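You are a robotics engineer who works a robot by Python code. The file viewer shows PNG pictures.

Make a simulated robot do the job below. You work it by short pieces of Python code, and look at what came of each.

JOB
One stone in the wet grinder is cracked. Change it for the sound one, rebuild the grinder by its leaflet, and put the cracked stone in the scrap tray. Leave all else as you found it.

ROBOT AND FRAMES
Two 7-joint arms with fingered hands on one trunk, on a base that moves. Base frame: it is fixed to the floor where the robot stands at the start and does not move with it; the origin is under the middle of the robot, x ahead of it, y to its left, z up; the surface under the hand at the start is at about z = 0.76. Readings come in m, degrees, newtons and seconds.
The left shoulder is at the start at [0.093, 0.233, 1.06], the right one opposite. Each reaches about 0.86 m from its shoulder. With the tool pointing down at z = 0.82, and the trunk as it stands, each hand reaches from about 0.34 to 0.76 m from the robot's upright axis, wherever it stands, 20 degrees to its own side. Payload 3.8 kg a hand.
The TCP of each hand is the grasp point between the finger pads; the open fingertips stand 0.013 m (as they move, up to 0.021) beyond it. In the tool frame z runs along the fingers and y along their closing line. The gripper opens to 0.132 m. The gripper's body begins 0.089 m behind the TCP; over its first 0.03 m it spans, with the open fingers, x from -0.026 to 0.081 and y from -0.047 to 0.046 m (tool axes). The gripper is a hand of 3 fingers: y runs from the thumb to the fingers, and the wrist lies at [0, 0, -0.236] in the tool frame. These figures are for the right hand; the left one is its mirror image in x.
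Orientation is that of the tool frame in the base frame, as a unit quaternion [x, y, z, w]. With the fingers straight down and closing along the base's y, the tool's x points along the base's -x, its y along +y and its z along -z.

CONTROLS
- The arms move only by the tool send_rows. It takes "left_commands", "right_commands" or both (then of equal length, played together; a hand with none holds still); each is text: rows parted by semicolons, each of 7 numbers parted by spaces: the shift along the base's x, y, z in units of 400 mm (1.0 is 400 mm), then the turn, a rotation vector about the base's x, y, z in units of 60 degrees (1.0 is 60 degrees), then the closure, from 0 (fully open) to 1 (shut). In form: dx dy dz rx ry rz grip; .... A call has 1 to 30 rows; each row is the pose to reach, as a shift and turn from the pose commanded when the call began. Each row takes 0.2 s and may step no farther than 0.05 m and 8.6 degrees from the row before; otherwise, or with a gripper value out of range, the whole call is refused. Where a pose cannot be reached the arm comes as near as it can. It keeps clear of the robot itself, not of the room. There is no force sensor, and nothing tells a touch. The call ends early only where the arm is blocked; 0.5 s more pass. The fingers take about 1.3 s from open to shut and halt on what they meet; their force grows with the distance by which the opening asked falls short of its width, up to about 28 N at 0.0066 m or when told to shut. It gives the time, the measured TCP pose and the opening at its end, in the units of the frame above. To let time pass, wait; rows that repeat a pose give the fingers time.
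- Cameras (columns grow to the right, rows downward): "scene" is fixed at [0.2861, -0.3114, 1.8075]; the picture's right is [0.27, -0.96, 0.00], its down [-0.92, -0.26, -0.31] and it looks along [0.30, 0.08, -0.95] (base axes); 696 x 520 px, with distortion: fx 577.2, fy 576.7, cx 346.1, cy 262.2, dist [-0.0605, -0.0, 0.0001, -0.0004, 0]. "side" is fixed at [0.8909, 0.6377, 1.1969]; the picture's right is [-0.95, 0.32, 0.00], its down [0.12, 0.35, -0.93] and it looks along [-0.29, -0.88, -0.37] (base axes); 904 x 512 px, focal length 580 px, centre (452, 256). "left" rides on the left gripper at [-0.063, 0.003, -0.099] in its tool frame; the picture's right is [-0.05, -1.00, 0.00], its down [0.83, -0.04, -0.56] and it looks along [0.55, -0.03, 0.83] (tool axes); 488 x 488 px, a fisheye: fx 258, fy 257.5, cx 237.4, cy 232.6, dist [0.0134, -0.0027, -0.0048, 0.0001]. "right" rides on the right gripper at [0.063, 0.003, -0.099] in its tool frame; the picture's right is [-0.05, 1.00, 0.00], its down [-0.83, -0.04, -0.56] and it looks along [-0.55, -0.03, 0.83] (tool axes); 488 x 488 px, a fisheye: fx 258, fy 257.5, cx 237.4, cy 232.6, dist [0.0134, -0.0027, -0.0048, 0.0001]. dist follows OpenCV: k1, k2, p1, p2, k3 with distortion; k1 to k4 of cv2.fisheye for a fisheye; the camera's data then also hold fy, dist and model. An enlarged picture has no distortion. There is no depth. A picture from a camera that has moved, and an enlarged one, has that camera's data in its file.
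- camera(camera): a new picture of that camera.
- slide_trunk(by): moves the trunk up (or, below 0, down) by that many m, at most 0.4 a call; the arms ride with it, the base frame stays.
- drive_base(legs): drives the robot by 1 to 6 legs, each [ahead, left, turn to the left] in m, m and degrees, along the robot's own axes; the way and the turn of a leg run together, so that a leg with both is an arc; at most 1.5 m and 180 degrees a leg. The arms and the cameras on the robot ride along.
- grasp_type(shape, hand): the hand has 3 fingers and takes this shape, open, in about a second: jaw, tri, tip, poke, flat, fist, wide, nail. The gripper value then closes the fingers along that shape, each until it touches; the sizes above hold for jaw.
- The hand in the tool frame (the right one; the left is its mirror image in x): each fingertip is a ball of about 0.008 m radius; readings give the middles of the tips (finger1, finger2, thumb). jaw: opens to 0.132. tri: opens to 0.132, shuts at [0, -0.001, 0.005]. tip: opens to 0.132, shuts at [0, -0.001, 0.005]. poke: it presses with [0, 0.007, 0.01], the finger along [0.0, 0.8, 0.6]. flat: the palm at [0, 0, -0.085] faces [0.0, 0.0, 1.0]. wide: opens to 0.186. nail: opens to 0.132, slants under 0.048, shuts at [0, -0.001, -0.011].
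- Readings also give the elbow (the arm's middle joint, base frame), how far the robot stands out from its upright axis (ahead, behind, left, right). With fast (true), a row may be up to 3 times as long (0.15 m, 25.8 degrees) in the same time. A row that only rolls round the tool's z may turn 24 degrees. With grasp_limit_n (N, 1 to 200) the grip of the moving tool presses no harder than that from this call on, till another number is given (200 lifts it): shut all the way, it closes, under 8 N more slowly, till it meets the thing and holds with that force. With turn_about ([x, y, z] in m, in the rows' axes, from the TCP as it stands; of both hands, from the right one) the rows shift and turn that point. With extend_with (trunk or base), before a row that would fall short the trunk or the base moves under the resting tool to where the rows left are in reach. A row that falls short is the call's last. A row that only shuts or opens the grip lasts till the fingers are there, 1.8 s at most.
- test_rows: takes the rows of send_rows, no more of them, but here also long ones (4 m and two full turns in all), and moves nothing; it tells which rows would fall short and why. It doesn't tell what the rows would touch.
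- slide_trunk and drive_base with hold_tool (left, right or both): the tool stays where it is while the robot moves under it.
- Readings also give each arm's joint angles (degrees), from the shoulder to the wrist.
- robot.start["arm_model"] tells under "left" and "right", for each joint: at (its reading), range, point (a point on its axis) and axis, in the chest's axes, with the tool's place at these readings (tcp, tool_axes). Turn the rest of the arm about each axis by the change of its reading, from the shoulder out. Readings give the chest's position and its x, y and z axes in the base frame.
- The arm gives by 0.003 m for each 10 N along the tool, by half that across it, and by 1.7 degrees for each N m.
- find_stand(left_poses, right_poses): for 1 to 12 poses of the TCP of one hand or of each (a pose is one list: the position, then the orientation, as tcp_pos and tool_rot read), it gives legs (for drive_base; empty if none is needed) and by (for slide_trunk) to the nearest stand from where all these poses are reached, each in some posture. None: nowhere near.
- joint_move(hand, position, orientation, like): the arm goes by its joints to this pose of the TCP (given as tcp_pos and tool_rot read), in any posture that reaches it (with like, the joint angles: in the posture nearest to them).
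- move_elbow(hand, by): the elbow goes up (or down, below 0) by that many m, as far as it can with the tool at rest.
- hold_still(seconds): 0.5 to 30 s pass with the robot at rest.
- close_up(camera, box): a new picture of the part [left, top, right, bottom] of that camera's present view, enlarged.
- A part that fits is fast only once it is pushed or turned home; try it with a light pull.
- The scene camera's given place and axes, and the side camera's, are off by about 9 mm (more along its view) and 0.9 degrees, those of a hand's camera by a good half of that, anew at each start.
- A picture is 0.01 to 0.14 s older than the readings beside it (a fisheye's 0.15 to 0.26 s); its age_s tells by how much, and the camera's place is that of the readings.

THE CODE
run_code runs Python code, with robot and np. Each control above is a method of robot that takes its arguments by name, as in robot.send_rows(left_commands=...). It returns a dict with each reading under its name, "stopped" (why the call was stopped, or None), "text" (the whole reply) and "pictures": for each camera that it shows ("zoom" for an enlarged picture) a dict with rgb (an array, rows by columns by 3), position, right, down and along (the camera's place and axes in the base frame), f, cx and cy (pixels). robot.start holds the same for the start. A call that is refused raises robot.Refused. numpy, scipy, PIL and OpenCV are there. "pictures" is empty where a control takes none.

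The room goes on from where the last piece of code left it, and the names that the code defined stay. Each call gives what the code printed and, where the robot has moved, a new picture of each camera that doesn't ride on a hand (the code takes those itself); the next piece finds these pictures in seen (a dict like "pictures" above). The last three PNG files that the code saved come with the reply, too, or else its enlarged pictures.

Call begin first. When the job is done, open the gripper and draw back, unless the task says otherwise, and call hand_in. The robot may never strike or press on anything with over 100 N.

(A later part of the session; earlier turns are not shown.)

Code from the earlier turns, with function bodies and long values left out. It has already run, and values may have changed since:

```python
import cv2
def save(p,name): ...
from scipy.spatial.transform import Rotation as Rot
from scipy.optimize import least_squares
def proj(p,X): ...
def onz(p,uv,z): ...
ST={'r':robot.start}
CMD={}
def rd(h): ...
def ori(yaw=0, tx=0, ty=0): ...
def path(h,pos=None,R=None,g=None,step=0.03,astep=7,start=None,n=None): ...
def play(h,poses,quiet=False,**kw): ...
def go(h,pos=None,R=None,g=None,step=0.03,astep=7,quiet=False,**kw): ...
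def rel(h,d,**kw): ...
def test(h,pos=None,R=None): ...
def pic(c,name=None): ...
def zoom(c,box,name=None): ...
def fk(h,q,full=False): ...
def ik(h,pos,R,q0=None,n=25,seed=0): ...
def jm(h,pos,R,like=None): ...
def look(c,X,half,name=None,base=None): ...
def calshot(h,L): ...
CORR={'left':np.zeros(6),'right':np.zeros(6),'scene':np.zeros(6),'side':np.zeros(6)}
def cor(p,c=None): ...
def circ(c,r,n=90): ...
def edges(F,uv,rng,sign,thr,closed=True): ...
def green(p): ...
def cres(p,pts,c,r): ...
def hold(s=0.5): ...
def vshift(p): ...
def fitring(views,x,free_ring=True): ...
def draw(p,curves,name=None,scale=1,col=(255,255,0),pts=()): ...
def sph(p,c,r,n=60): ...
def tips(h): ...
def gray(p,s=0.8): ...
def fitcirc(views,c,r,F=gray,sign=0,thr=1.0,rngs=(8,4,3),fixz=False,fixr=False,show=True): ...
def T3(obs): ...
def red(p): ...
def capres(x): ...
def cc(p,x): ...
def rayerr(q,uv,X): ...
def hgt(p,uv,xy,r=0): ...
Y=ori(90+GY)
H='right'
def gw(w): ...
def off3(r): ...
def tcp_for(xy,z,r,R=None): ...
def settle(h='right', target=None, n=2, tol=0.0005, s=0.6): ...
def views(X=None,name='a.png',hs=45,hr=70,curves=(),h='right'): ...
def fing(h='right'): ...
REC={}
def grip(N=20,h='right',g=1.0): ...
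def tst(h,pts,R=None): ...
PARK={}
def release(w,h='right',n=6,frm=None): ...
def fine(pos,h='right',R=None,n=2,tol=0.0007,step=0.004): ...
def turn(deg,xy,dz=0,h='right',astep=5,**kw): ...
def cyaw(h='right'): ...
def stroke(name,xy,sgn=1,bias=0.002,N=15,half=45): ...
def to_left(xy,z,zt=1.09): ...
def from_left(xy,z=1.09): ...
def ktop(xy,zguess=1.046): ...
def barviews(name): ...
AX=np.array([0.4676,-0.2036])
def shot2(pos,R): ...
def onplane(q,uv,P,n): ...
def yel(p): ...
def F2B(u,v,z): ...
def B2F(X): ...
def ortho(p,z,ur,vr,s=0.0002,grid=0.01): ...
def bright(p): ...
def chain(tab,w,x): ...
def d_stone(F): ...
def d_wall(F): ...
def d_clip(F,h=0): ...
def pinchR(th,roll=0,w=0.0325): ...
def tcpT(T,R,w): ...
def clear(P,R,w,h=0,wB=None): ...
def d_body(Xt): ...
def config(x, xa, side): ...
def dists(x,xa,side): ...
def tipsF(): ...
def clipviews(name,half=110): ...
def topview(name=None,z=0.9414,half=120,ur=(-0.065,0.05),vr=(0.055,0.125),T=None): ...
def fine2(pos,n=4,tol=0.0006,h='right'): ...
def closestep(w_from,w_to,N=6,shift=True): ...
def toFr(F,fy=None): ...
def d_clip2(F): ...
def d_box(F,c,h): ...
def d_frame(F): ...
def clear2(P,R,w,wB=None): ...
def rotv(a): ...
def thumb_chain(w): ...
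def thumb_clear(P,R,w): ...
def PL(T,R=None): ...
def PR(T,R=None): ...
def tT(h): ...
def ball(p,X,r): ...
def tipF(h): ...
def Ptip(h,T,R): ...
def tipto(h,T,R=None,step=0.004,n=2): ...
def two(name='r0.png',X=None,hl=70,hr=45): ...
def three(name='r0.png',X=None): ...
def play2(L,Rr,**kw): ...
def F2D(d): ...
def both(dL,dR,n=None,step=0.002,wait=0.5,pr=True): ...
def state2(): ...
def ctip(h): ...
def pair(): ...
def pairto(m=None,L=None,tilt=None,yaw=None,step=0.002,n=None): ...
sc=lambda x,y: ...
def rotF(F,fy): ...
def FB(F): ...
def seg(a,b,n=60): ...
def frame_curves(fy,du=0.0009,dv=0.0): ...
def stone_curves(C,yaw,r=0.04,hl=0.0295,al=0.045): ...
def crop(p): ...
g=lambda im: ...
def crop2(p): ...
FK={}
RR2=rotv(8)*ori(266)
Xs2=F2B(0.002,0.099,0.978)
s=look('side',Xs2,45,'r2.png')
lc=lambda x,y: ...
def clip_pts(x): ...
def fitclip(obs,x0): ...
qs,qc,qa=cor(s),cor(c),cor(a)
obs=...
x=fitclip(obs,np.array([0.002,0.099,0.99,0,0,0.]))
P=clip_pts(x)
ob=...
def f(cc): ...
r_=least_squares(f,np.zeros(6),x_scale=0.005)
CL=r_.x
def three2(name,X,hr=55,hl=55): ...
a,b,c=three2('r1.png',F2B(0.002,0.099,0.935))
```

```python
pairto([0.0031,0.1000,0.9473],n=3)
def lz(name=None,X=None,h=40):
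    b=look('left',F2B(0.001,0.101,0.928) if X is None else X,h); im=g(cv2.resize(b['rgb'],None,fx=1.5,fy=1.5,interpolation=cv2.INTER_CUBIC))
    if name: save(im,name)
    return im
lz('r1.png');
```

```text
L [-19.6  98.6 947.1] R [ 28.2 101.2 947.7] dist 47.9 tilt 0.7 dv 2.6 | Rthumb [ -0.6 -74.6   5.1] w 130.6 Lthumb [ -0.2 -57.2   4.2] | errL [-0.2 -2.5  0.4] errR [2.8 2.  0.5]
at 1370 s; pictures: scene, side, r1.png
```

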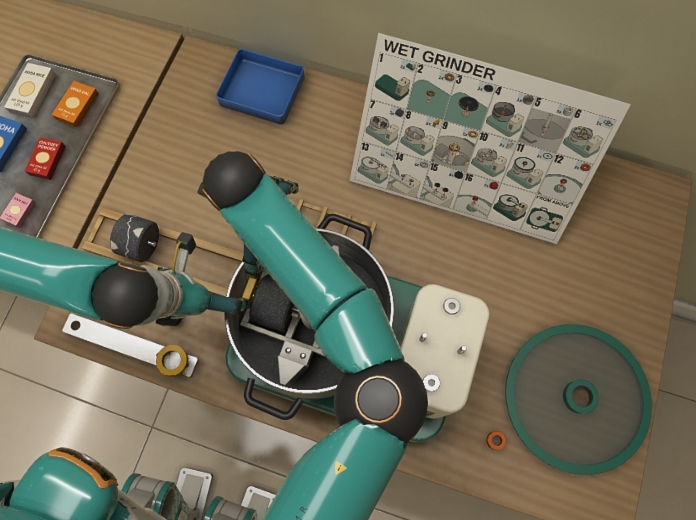

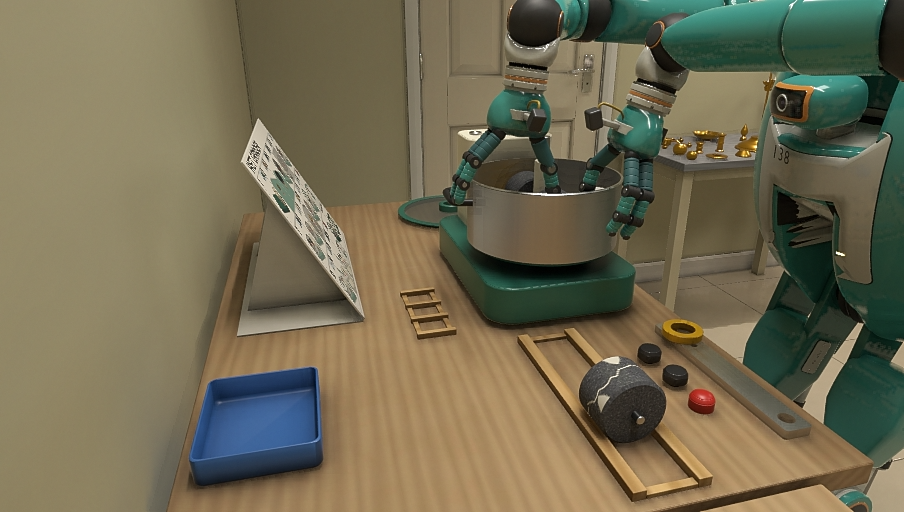

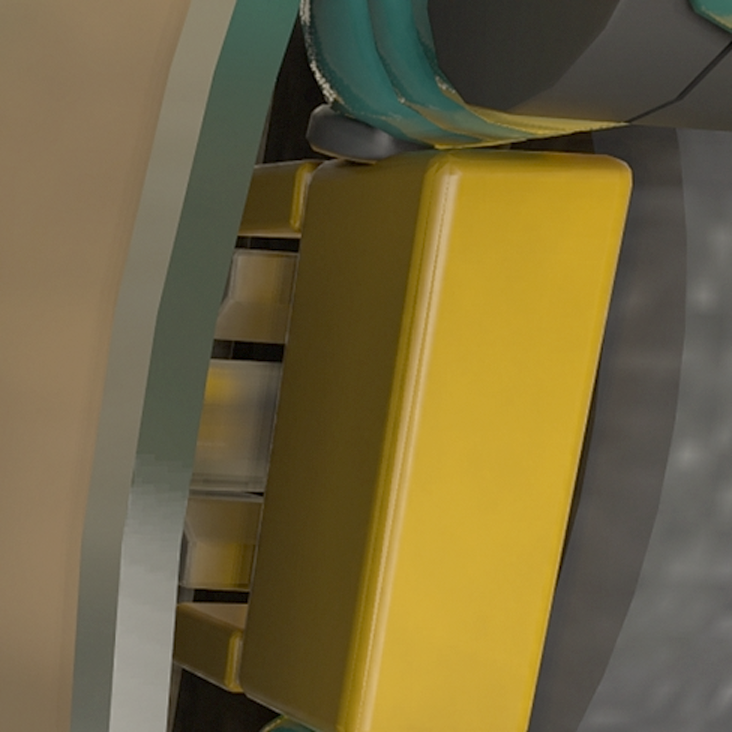

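```python
pairto([0.0031,0.0997,0.942],step=0.001)
i1=lz(h=50,X=F2B(0.001,0.099,0.932))
pairto([0.0031,0.0992,0.9365],step=0.001)
i2=lz(h=50,X=F2B(0.001,0.099,0.932))
save(np.hstack([i1,i2]),'r1.png')
a,b,c=three2('r2.png',F2B(0.002,0.099,0.935))
```

```text
L [-19.9  99.2 940.5] R [ 27.6  99.1 942.2] dist 47.6 tilt 2.0 dv -0.1 | Rthumb [ -0.4 -74.    4. ] w 129.9 Lthumb [ -0.5 -56.8   4.2] | errL [-0.6 -1.6 -0.8] errR [2.2 0.4 0.3]
L [-21.5  99.4 936.5] R [ 28.1  99.4 937.5] dist 49.6 tilt 1.1 dv -0.0 | Rthumb [  0.1 -74.    4.2] w 129.9 Lthumb [  0.  -57.1   3.6] | errL [-2.1 -0.9  0.6] errR [2.7 0.8 1.1]
at 1375 s; pictures: scene, side, r1.png, r2.png
```

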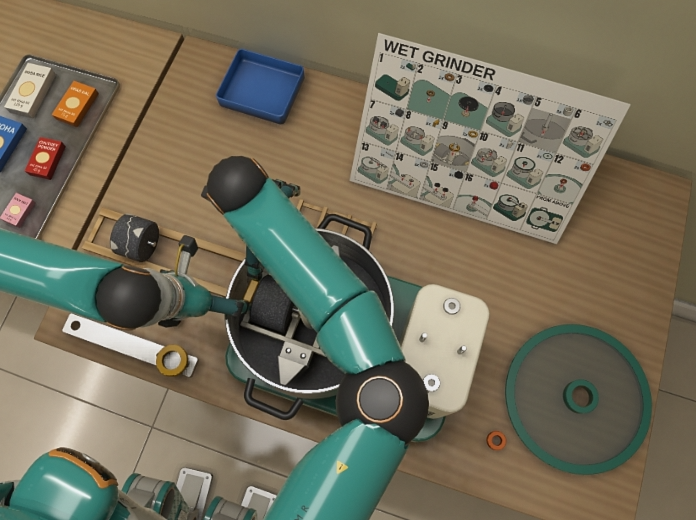

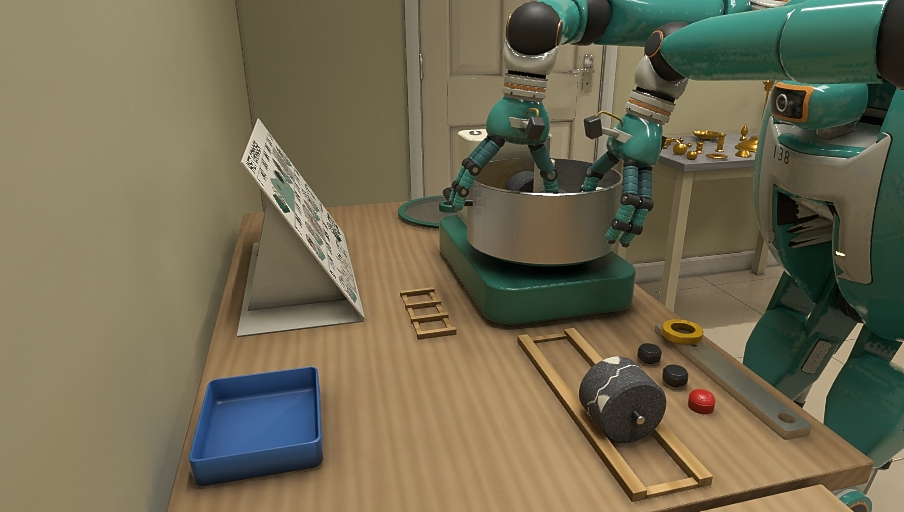

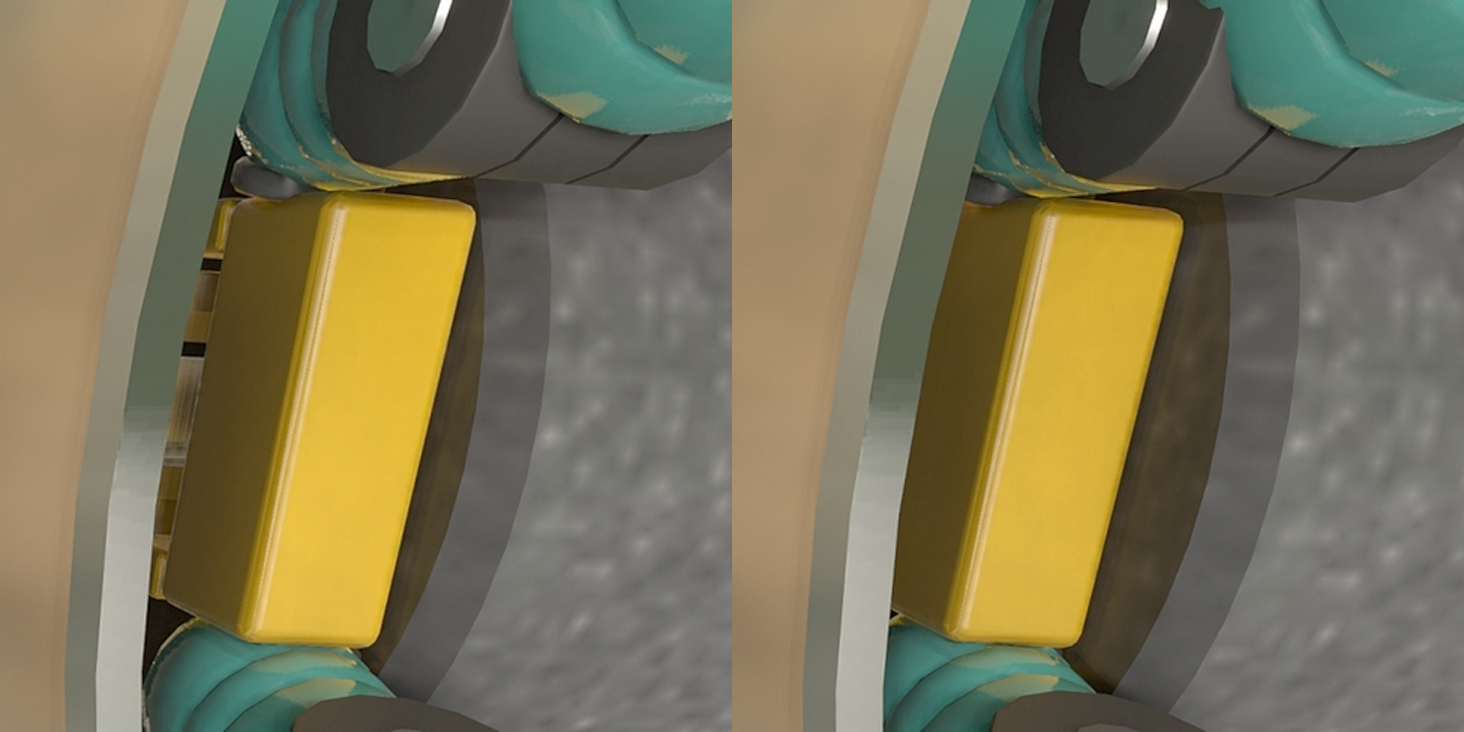

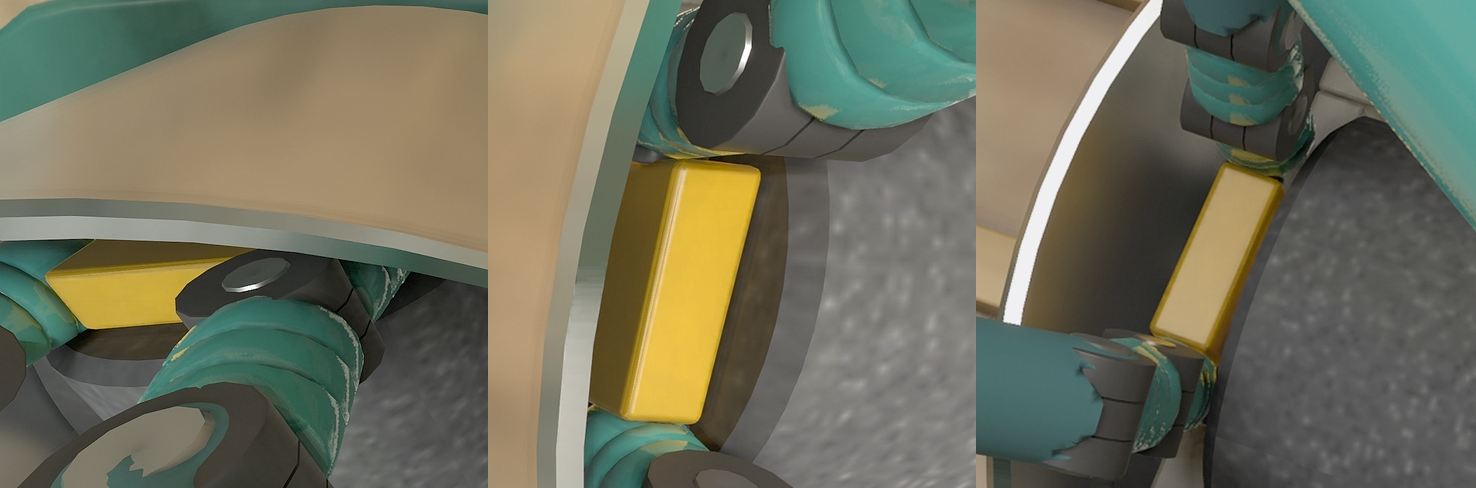

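```python
pairto([0.0031,0.0987,0.9345],step=0.0007)
c1=look('scene',F2B(0.002,0.099,0.935),40)
pairto([0.0031,0.0987,0.9320],step=0.0007)
c2=look('scene',F2B(0.002,0.099,0.935),40)
pairto([0.0031,0.0990,0.9325],L=0.050,n=6)
pairto([0.0031,0.1002,0.934],L=0.064,n=8)
c3=look('scene',F2B(0.002,0.099,0.935),40)
save(np.hstack([g(x_['rgb'][60:460,180:520]) for x_ in (c1,c2,c3)]),'r1.png')
both([-0.004,0,0.07],[0.004,0,0.07],step=0.008,pr=False)
go('left',[0.42,0.16,1.09],ori(0),g=0.0,step=0.03)
```

```text
L [-20.9  98.2 934.2] R [ 28.7  99.2 935.4] dist 49.6 tilt 1.3 dv 1.0 | Rthumb [ -0.1 -73.9   5.3] w 130.5 Lthumb [  0.  -57.1   3.6] | errL [-1.6 -1.6  0.3] errR [3.3 1.4 0.9]
L [-20.8  98.7 932.5] R [ 27.8 100.  933.4] dist 48.6 tilt 1.0 dv 1.3 | Rthumb [ -0.6 -74.    3.8] w 130.0 Lthumb [  0.  -57.1   3.6] | errL [-1.3 -1.1  1. ] errR [2.4 2.3 1.2]
L [-22.5  98.3 932.8] R [ 29.2  99.8 932.5] dist 51.7 tilt -0.3 dv 1.5 | Rthumb [ -0.4 -74.4   4.5] w 130.9 Lthumb [  0.  -57.1   3.6] | errL [-0.7 -1.9  0.9] errR [ 1.1  1.9 -0.4]
L [-28.2 100.8 932.7] R [ 36.6 100.9 933.8] dist 64.8 tilt 1.0 dv 0.1 | Rthumb [ -0.4 -74.4   4.5] w 131.0 Lthumb [  0.2 -56.6   4.2] | errL [ 0.4 -1.  -0.6] errR [ 1.6  2.1 -0.7]
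left t=1387.0 pos [0.4203 0.1596 1.0882] err mm [ 0.3 -0.4 -1.8] deg [-0.1 -0.1  0.1] w 0.1312
at 1387 s; pictures: scene, side, r1.png
```

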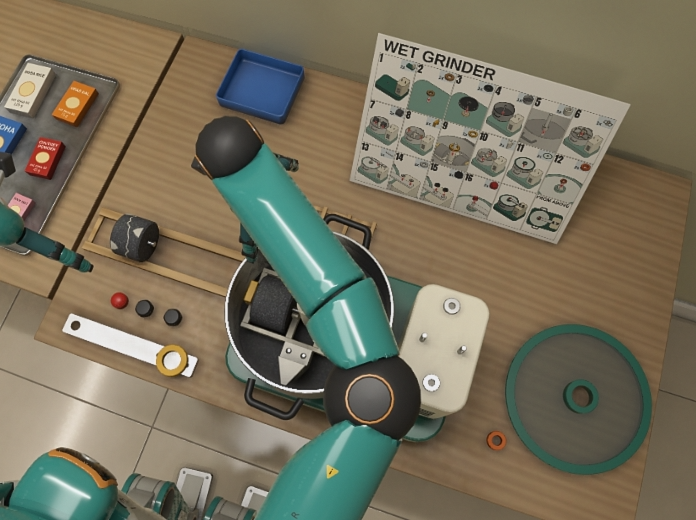

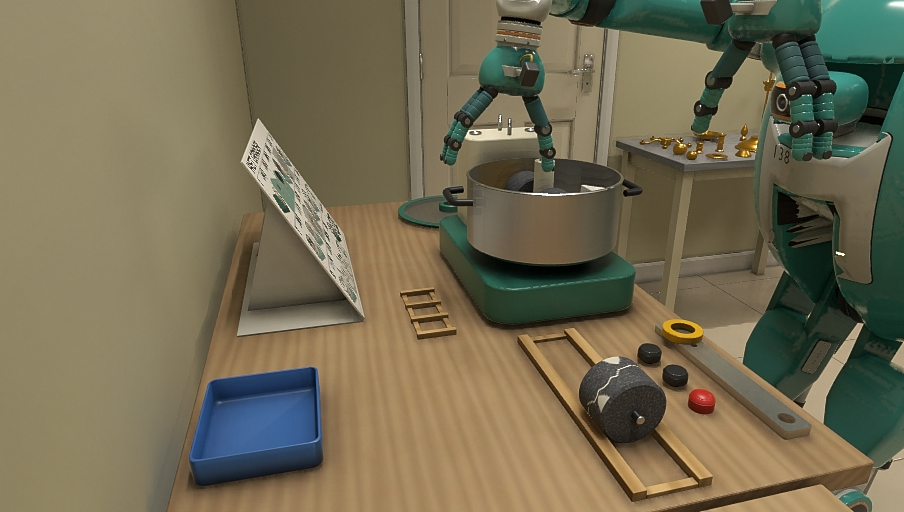

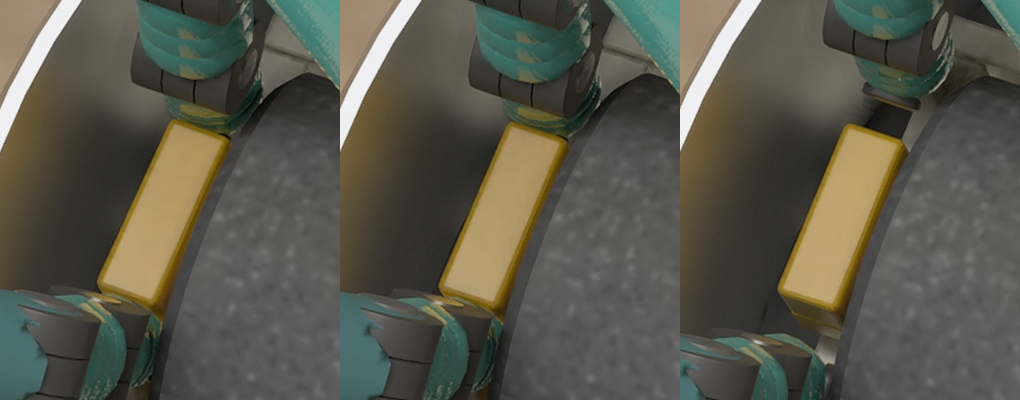

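```python
tipto(H,np.array([0.0035,0.0992,0.975]),RR2,step=0.008,n=1)
tipto(H,np.array([0.0035,0.0992,0.954]),RR2,step=0.003,n=1)
c0=look('scene',F2B(0.002,0.099,0.935),40)
for k in range(5):
    rel(H,[0,0,-0.002],step=0.001,quiet=True); hold(0.5)
    print('cmd %.1f'%(ctip(H)[2]*1000),(tipF(H)*1000).round(1),np.array(ST['r']['right_fingertips'][2])*1000)
c1=look('scene',F2B(0.002,0.099,0.935),40)
rel(H,[0,0,0.012],step=0.002,quiet=True); rel(H,[0,0,0.05],step=0.012,quiet=True); hold(0.5)
c2=look('scene',F2B(0.002,0.099,0.935),40)
save(np.hstack([g(x_['rgb'][60:460,180:520]) for x_ in (c0,c1,c2)]),'r1.png')
```

```text
right tip [  4.5  99.1 976. ] err [ 1.  -0.1  1. ] thumb [-0.0004, -0.0744, 0.0045]
right tip [  3.8  97.9 952.8] err [ 0.3 -1.3 -1.2] thumb [-0.0004, -0.0744, 0.0045]
cmd 952.3 [  3.9  98.7 950.5] [ -0.4 -74.4   4.5]
cmd 950.3 [  2.5  99.4 950.7] [ -0.4 -74.4   4.5]
cmd 948.3 [  2.8  98.9 948.4] [ -0.4 -74.4   4.5]
cmd 946.3 [  3.4 100.1 947. ] [  0.  -75.3   3.5]
cmd 944.3 [  2.9  98.7 945.7] [  0.  -75.3   3.5]
at 1404 s; pictures: scene, side, r1.png
```

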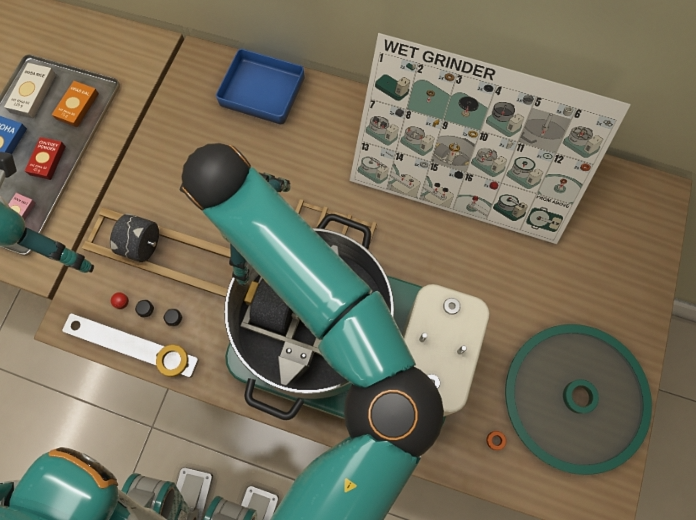

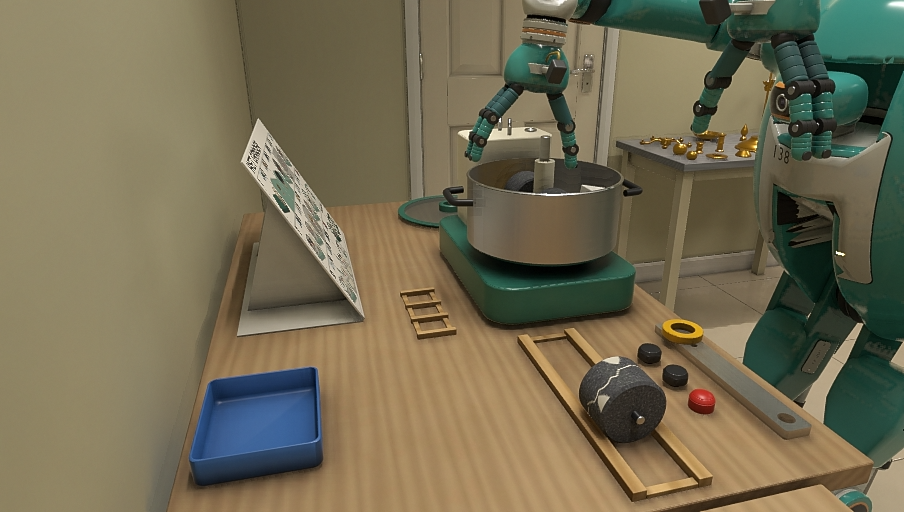

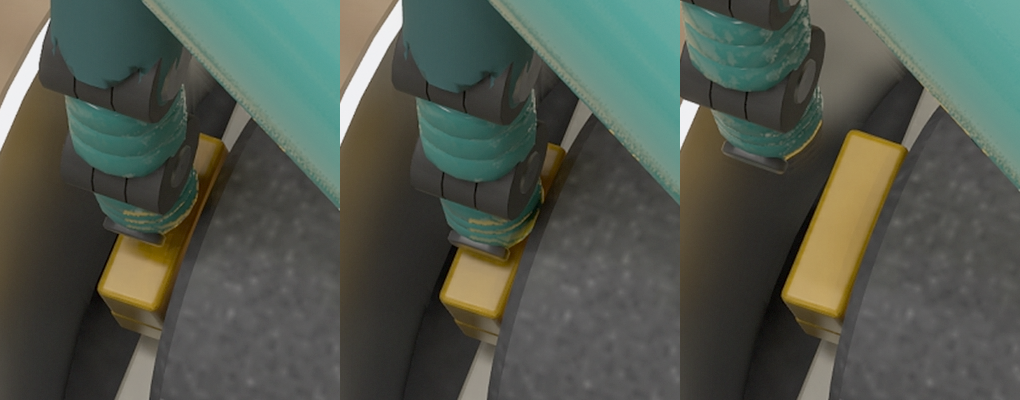

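```python
go(H,F2B(0.04,0.05,1.06),ori(266.55),g=gw(0.05),step=0.025,quiet=True)
XL=F2B(0.002,0.097,0.935); VL=[]
for u,v in ((0.0,0.05),(0.055,0.045),(-0.055,0.045)):
    go(H,F2B(u,v,1.01),step=0.02,quiet=True); hold(0.7); VL.append(look(H,XL,42)); print(B2F(VL[-1]['position'])*1000)
go(H,F2B(-0.02,0.04,1.08),step=0.025,quiet=True)
go(H,F2B(0.0,-0.02,1.08),ori(176),step=0.025,quiet=True); go(H,F2B(0.0,-0.05,1.08),Y,step=0.025,quiet=True)
XR=F2B(-0.002,-0.097,0.935); VR=[]
for u,v in ((0.0,-0.05),(0.055,-0.045),(-0.055,-0.045)):
    go(H,F2B(u,v,1.01),step=0.02,quiet=True); hold(0.7); VR.append(look(H,XR,42)); print(B2F(VR[-1]['position'])*1000)
save(np.vstack([np.hstack([g(v_['rgb']) for v_ in VL]),np.hstack([g(v_['rgb']) for v_ in (VR[0],VR[2],VR[1])])]),'r1.png')
```

```text
[   3.1663  111.9935 1106.8   ]
[  58.3519  108.9088 1106.8   ]
[ -51.4562  107.3981 1107.6   ]
[  -2.933  -110.8774 1108.2   ]
[  50.0899 -104.6754 1107.8   ]
[ -58.4361 -107.5114 1107.5   ]
at 1425 s; pictures: scene, side, r1.png
```

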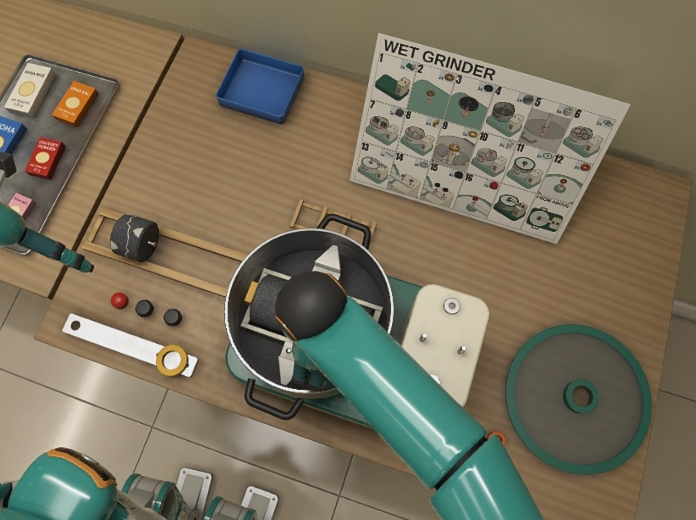

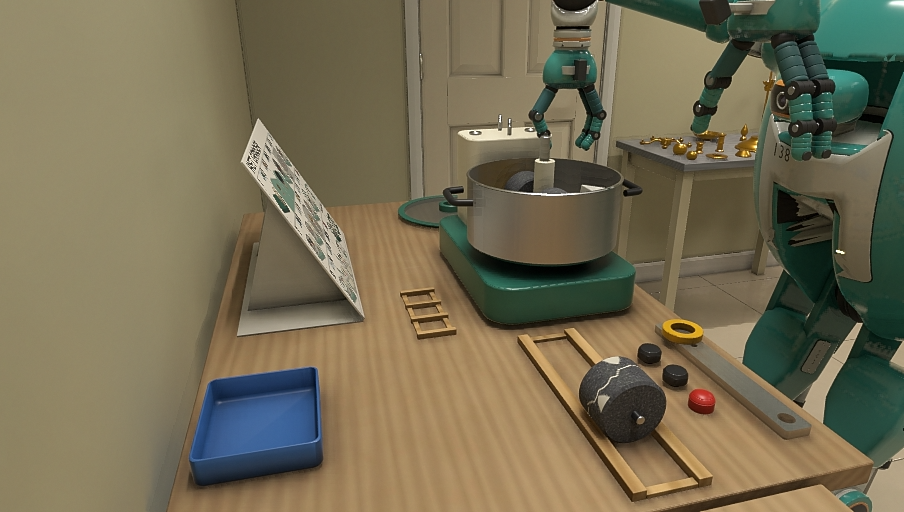

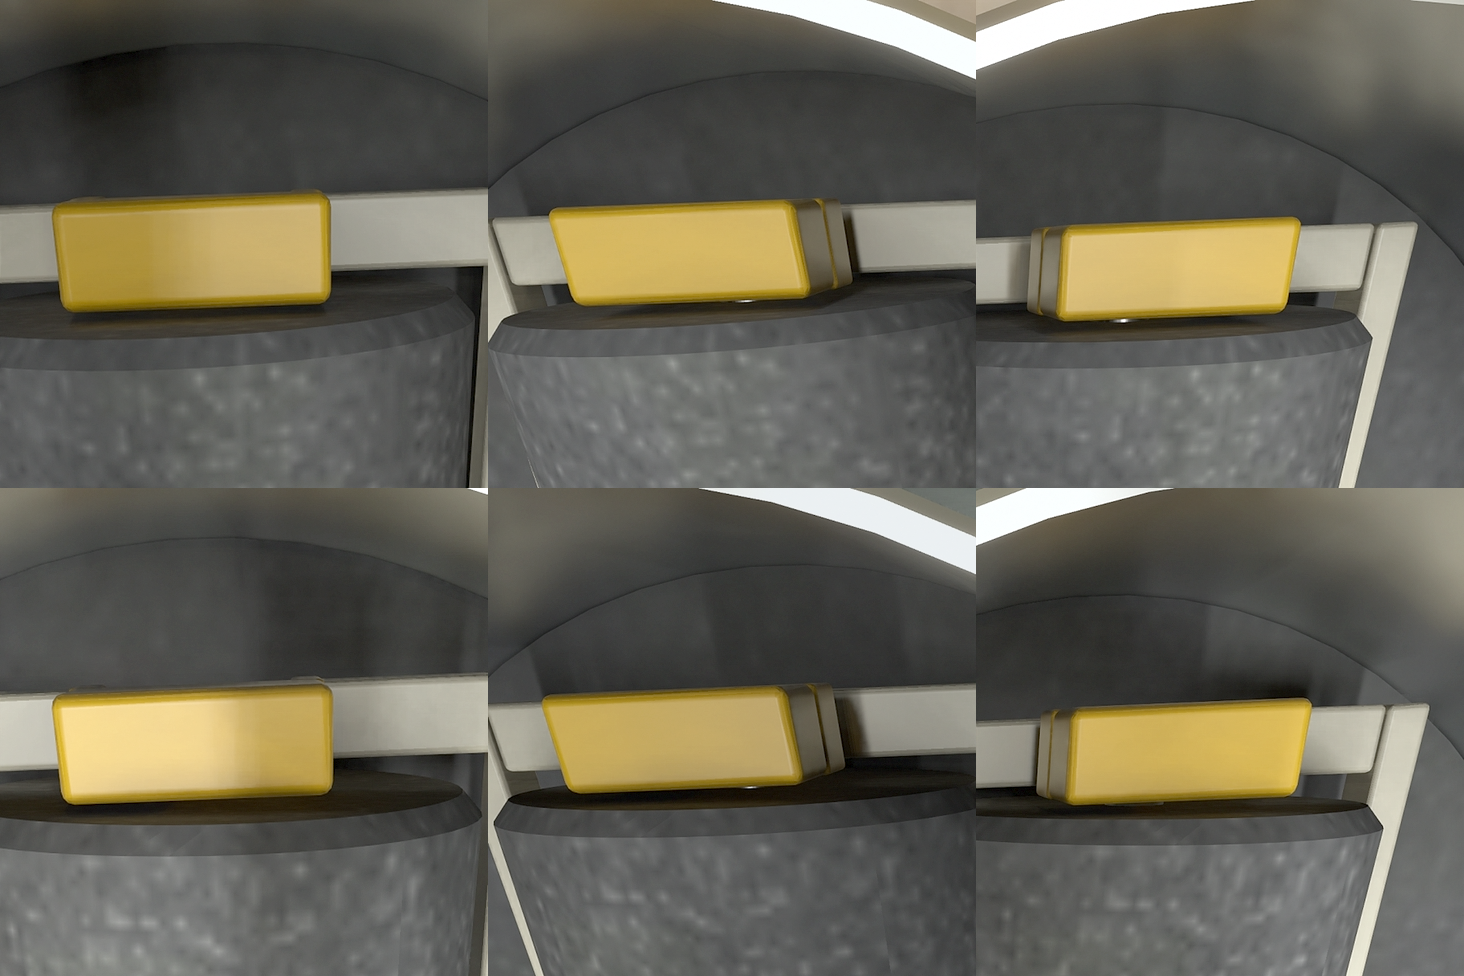

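```python
def yel(p):
    im=p['rgb'].astype(int); m=((im[...,0]-im[...,2])>55).astype(np.uint8); n,l,st,ce=cv2.connectedComponentsWithStats(m); k=1+np.argmax(st[1:,4]); return l==k
for nm,VV,P_ in (('left',VL,[[(53,207),(329,193),(330,303),(63,312)],[(62,209),(309,199),(321,297),(87,306)],[(85,226),(325,217),(311,311),(84,321)]]),
                 ('right',(VR[0],VR[2],VR[1]),[[(53,207),(332,196),(333,305),(63,317)],[(55,208),(298,199),(314,296),(83,306)],[(96,221),(336,210),(322,307),(91,317)]])):
    out=[]
    for j in range(4):
        X_,res=T3([(V,P_[i][j]) for i,V in enumerate(VV)]); out.append(B2F(X_)*1000)
    print(nm,np.round(out,1).tolist(),np.mean(out,axis=0).round(1))
print(REC.keys(),PARK.keys())
for k in PARK: print(k,{a:(np.round(b,4) if isinstance(b,np.ndarray) else type(b).__name__) for a,b in PARK[k].items()} if isinstance(PARK[k],dict) else PARK[k])
```

```text
left [[-15.3, 102.8, 938.8], [18.5, 102.7, 939.1], [18.3, 91.1, 941.2], [-15.1, 91.3, 941.0]] [  1.6  97.  940. ]
right [[14.8, -103.1, 942.6], [-18.4, -102.9, 943.3], [-18.4, -91.4, 944.7], [14.9, -91.4, 943.5]] [ -1.8 -97.2 943.5]
dict_keys(['cap', 'k1', 'k1free', 'k1up', 'k2', 'k2free', 'k2up', 'w1', 'w2', 'bar', 'barup', 'sp', 'spup', 'lid', 'ring', 'ringup', 'clip']) dict_keys(['cap', 'k1', 'k2', 'w1', 'w2', 'bar', 'sp', 'lid', 'ring', 'clip', 'cracked'])
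cap {'tcp': array([0.4319, 0.1703, 0.7747]), 'cmd': array([0.43  , 0.17  , 0.7723])}
k1 {'tcp': array([0.4305, 0.1167, 0.7782]), 'cmd': array([0.4284, 0.1152, 0.7764])}
k2 {'tcp': array([0.4278, 0.0599, 0.7758]), 'cmd': array([0.425 , 0.0604, 0.7727])}
w1 {'tcp': array([ 0.5148, -0.4039,  1.0027])}
w2 {'tcp': array([ 0.4017, -0.3974,  1.0021])}
bar {'tcp': array([0.3571, 0.1168, 0.7743])}
sp {'tcp': array([ 0.3694, -0.5549,  0.7744])}
lid {'tcp': array([ 0.4785, -0.6809,  0.7858]), 'hand': 'dict', 'open': 'dict', 'tcp2': array([ 0.4772, -0.6819,  0.7858])}
ring {'tcp': array([0.3515, 0.0308, 0.7841]), 'hand': 'dict'}
clip {'cmd': array([0.4402, 0.2401, 0.782 ]), 'R': 'Rotation', 'meas': array([0.441 , 0.2381, 0.782 ]), 'pic': 'dict'}
cracked {'cmd': array([0.5446, 0.1729, 0.8078]), 'R': 'Rotation', 'meas': array([0.5454, 0.1713, 0.8085])}
at 1425 s; pictures: none, as the robot has not moved
```

```python
go('left',[0.33,0.46,1.11],ori(0),step=0.04,quiet=True)
go(H,F2B(-0.055,-0.045,1.09),Y,g=gw(0.068),step=0.025,quiet=True,grasp_limit_n=20)
to_left((0.3518,0.0303),0.80)
hold(0.6)
a=look(H,np.array([0.351,0.030,0.78]),110); s=look('side',np.array([0.351,0.030,0.78]),45); c=look('scene',np.array([0.351,0.030,0.78]),40)
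x=fitcirc([a,s],[0.351,0.030,0.7805],0.0278,F=lambda p:(p['rgb'][...,0].astype(float)-p['rgb'][...,2]),fixz=True,fixr=True)
cv=[circ(x[:3],0.0278),circ(x[:3],0.017)]
save(np.hstack([draw(a,cv),draw(s,cv)[:488,150:750]]),'r1.png'); RG=x
print(tcp_for(x[:2],0.784,0.0278), REC['ring']['tcp'][0], REC['ringup']['tcp'][0])
```

```text
circ [0.3506 0.0308 0.7805 0.0278] med px 0.95 [47, 28]
[0.3512 0.0307 0.784 ] [ 0.4684 -0.2044  0.9388] [ 0.4686 -0.2057  1.0531]
at 1435 s; pictures: scene, side, r1.png
```

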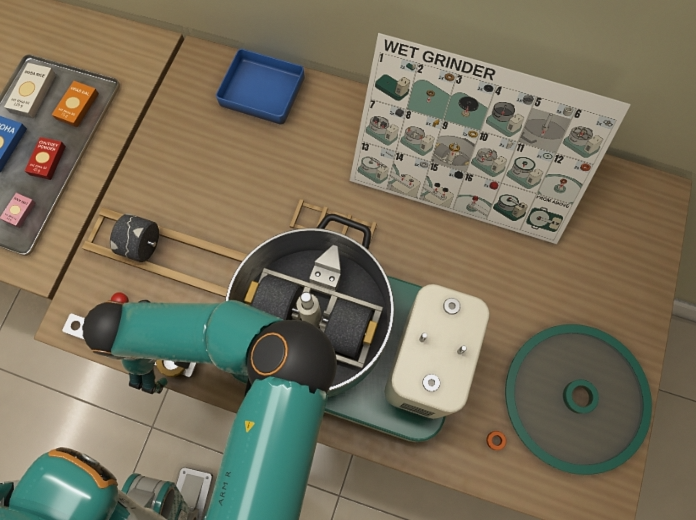

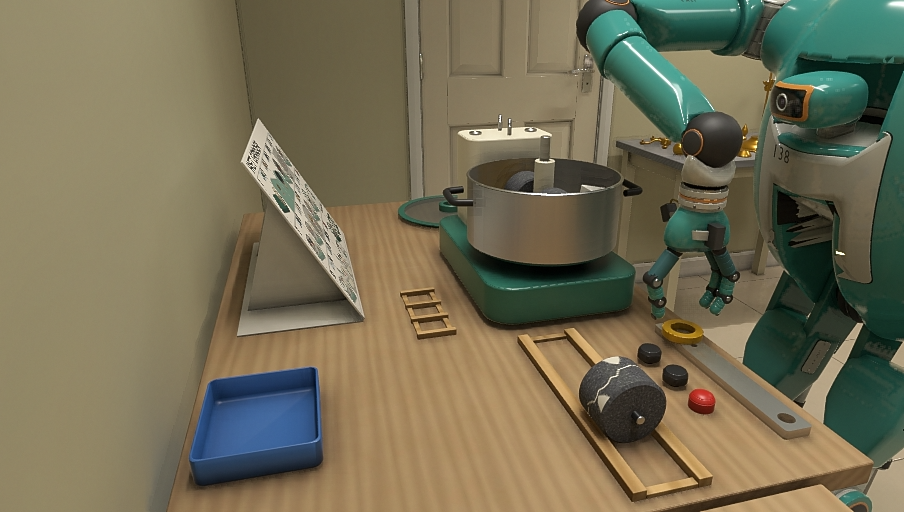

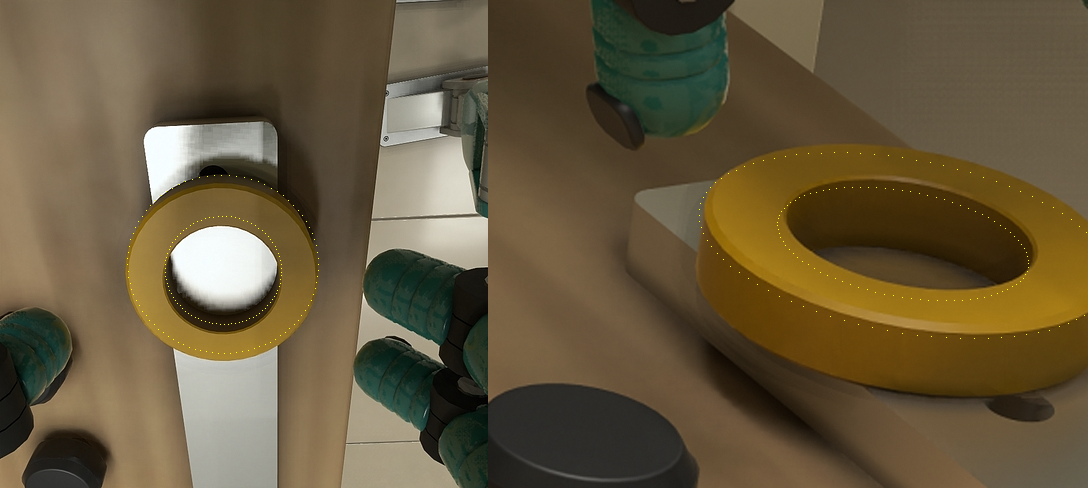

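```python
print(fine([0.3515,0.0315,0.7845],step=0.005,n=2))
p,R,_=CMD[H]
play(H,[(p,R,gw(w)) for w in (0.063,0.059,0.056,0.053)],quiet=True,grasp_limit_n=10); grip(10)
rel(H,[0,0,0.01],step=0.002,quiet=True); rel(H,[0,0,0.03],step=0.01,quiet=True); hold(0.6); fing()
a=look(H,rd(H)[0],110); s=look('side',rd(H)[0],55)
save(np.hstack([REC['ringup']['hand']['rgb'],a['rgb'],s['rgb'][:488,150:750]]),'r1.png')
print(REC['ringup']['hand']['f'],a['f'])
```

```text
[ 0.     -0.0007 -0.0001]
w 0.0496 [[0.0115, 0.0322, 0.0053], [-0.0122, 0.0323, 0.0047], [-0.0002, -0.0335, 0.004]] tcp [0.3516, 0.0308, 0.7843] err [ 0.9  1.1 -0.3] [-0.32  0.17  0.21]
w 0.0496 [[0.0115, 0.0322, 0.0053], [-0.0122, 0.0323, 0.0047], [-0.0002, -0.0335, 0.004]] tcp [0.3518, 0.0303, 0.8228] err [ 1.1  0.6 -1.8] [-0.32  0.17  0.21]
561.4 500.8
at 1445 s; pictures: scene, side, r1.png
```

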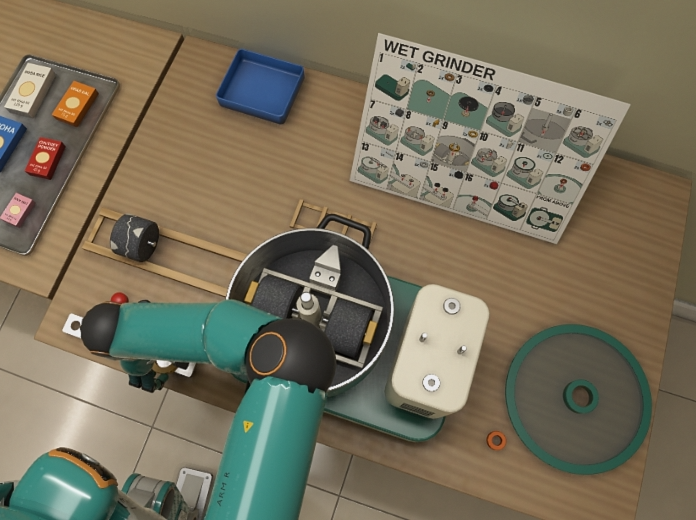

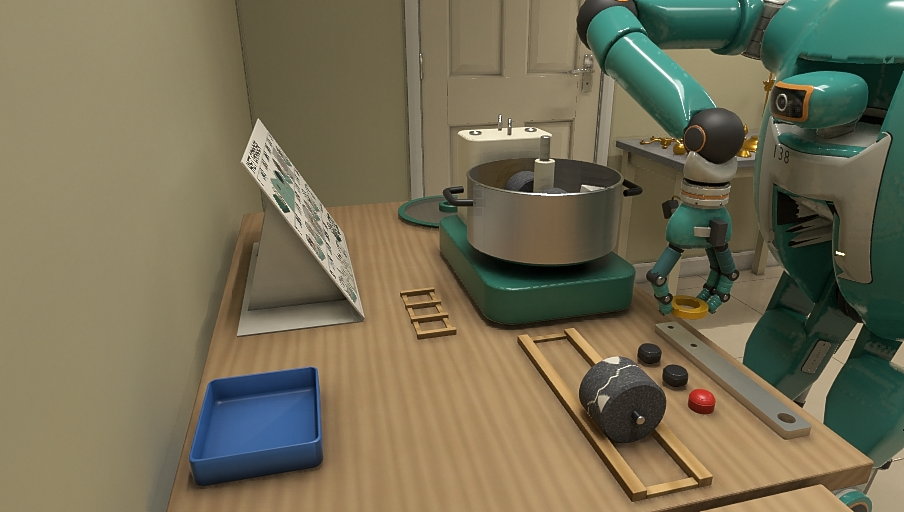

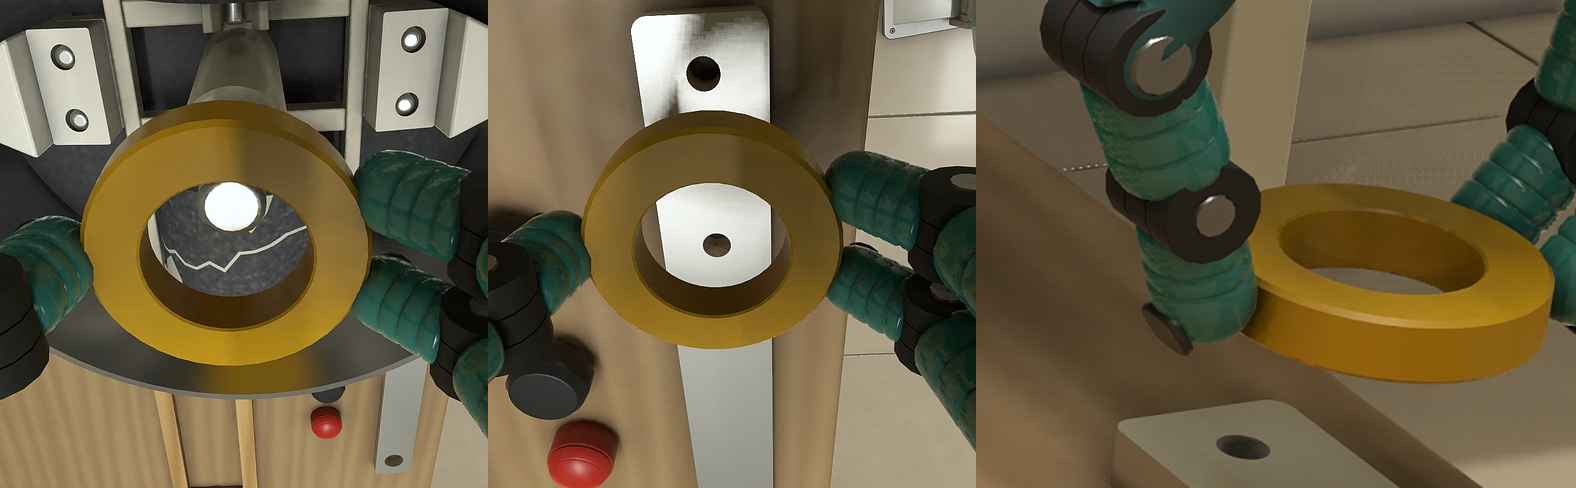

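```python
hold(0.5)
s=look('side',np.r_[AX,0.989],40); c=look('scene',np.r_[AX,0.989],35)
from_left((0.4684,-0.2044),1.085)
print(fine([0.4684,-0.2044,1.045],step=0.008,n=1))
print(fine([0.4684,-0.2044,1.0065],step=0.005,n=2))
a=look(H,np.r_[AX,0.992],75); s2=look('side',np.r_[AX,0.992],40)
save(np.hstack([g(a['rgb']),s2['rgb'][:488,100:800]]),'r1.png')
cv=[circ(np.r_[AX,0.989],0.016),circ(np.r_[AX,1.028],0.008)]
save(np.hstack([draw(s,cv)[:,200:700],draw(c,cv)[:512,100:600]]),'r2.png')
```

```text
[-0.0005  0.0009 -0.0008]
[-0.0001  0.      0.0012]
at 1460 s; pictures: scene, side, r1.png, r2.png
```

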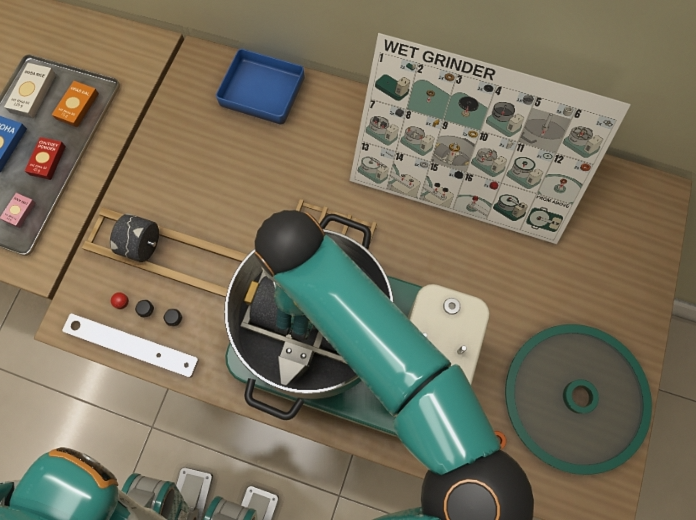

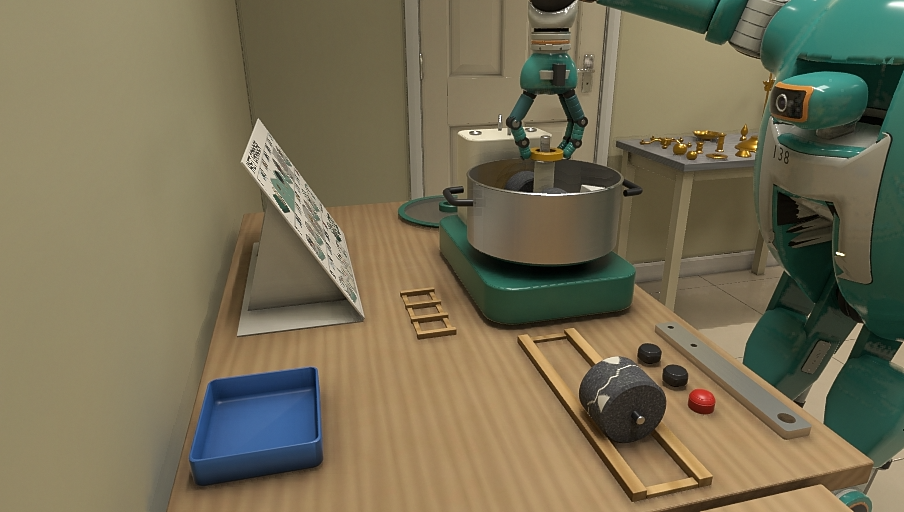

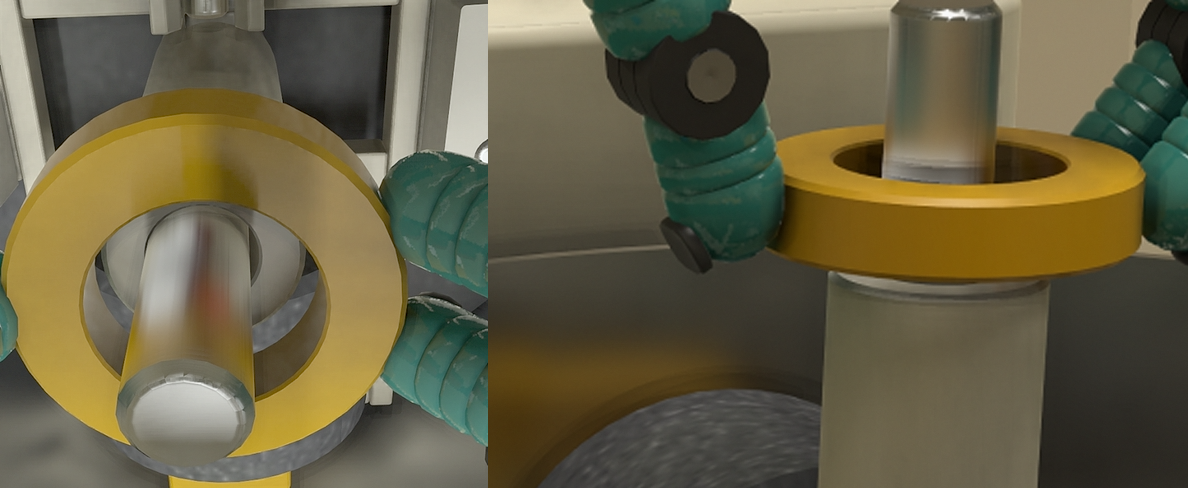

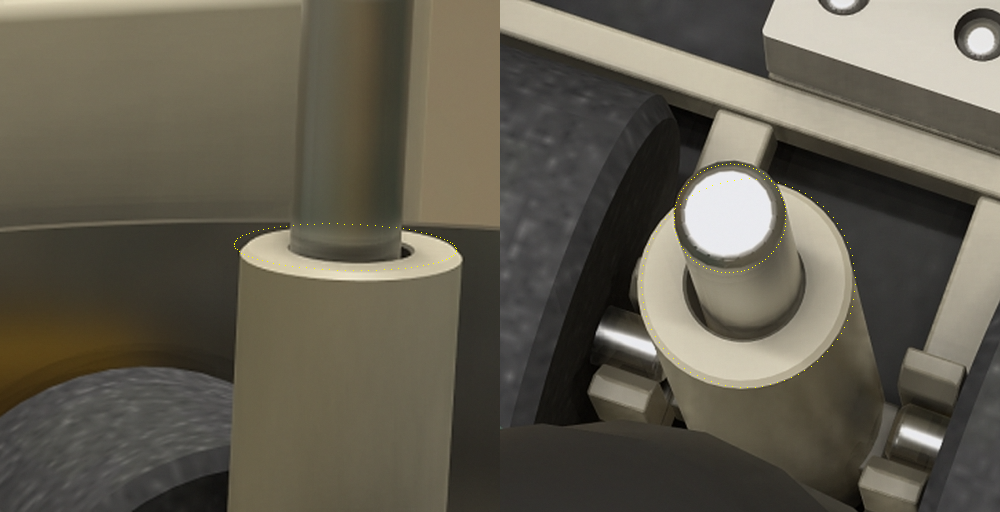

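```python
YB=lambda p:(p['rgb'][...,0].astype(float)-p['rgb'][...,2])
def cfit(obs,x0,r=None):
    # obs: list of (picture, list of pixels on the circle)
    def f(x): return np.concatenate([cres(cor(p),np.array(e,float),x[:3],r or x[3]) for p,e in obs]+[[0*x[3]]])
    o=least_squares(f,np.array(x0,float),x_scale=1e-3); print((B2F(o.x[:3])*1000).round(1),'r %.1f'%((r or o.x[3])*1000),o.fun.round(1)); return o.x
sx=lambda L:[(x-488+100,y) for x,y in L]
rh=cfit([(a,[(80,300),(331,300),(205,201),(130,222),(290,230),(300,372),(105,365)]),(s2,sx([(833,158),(1069,166),(950,184),(880,178),(1020,181),(870,141),(1020,143)]))],np.r_[AX,1.004,0.017])
tb=cfit([(a,[(103,255),(305,255),(280,305),(130,312)]),(s,[(240+200,256),(462+200,260),(350+200,280),(280+200,273),(420+200,276)]),(c,[(638-400,290),(853-400,275),(745-400,386),(810-400,197),(670-400,360),(820-400,357)])],np.r_[AX,0.988,0.016])
```

```text
[  -0.5    1.6 1005.2] r 17.3 [-4.3 -0.2 -0.8 -1.6  0.5  2.7 -1.8  7.6 -1.8 -0.7 -0.1 -0.8  1.   0.1  0. ]
[  0.2   0.8 988. ] r 16.3 [-0.3  2.1  2.3 -4.5  4.3 -4.1 -1.8 -0.9 -2.   2.4 -0.7  0.7  1.  -0.  -1.6  0. ]
at 1460 s; pictures: none, as the robot has not moved
```

```python
rel(H,F2D([0.0007,-0.0008,-0.004]),step=0.001,quiet=True); hold(0.5)
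i0=look('side',np.r_[AX,0.992],40)
rel(H,[0,0,-0.007],step=0.001,quiet=True); hold(0.6); fing()
i1=look('side',np.r_[AX,0.992],40); a=look(H,np.r_[AX,0.99],75)
save(np.hstack([i0['rgb'][:488,200:780],i1['rgb'][:488,200:780],g(a['rgb'])]),'r1.png')
```

```text
w 0.0485 [[0.0118, 0.0323, 0.0053], [-0.0122, 0.0323, 0.0047], [-0.0002, -0.0335, 0.004]] tcp [0.4686, -0.2059, 0.9964] err [0.7 0.3 0.3] [-0.24  0.09  0.05]
at 1464 s; pictures: scene, side, r1.png
```

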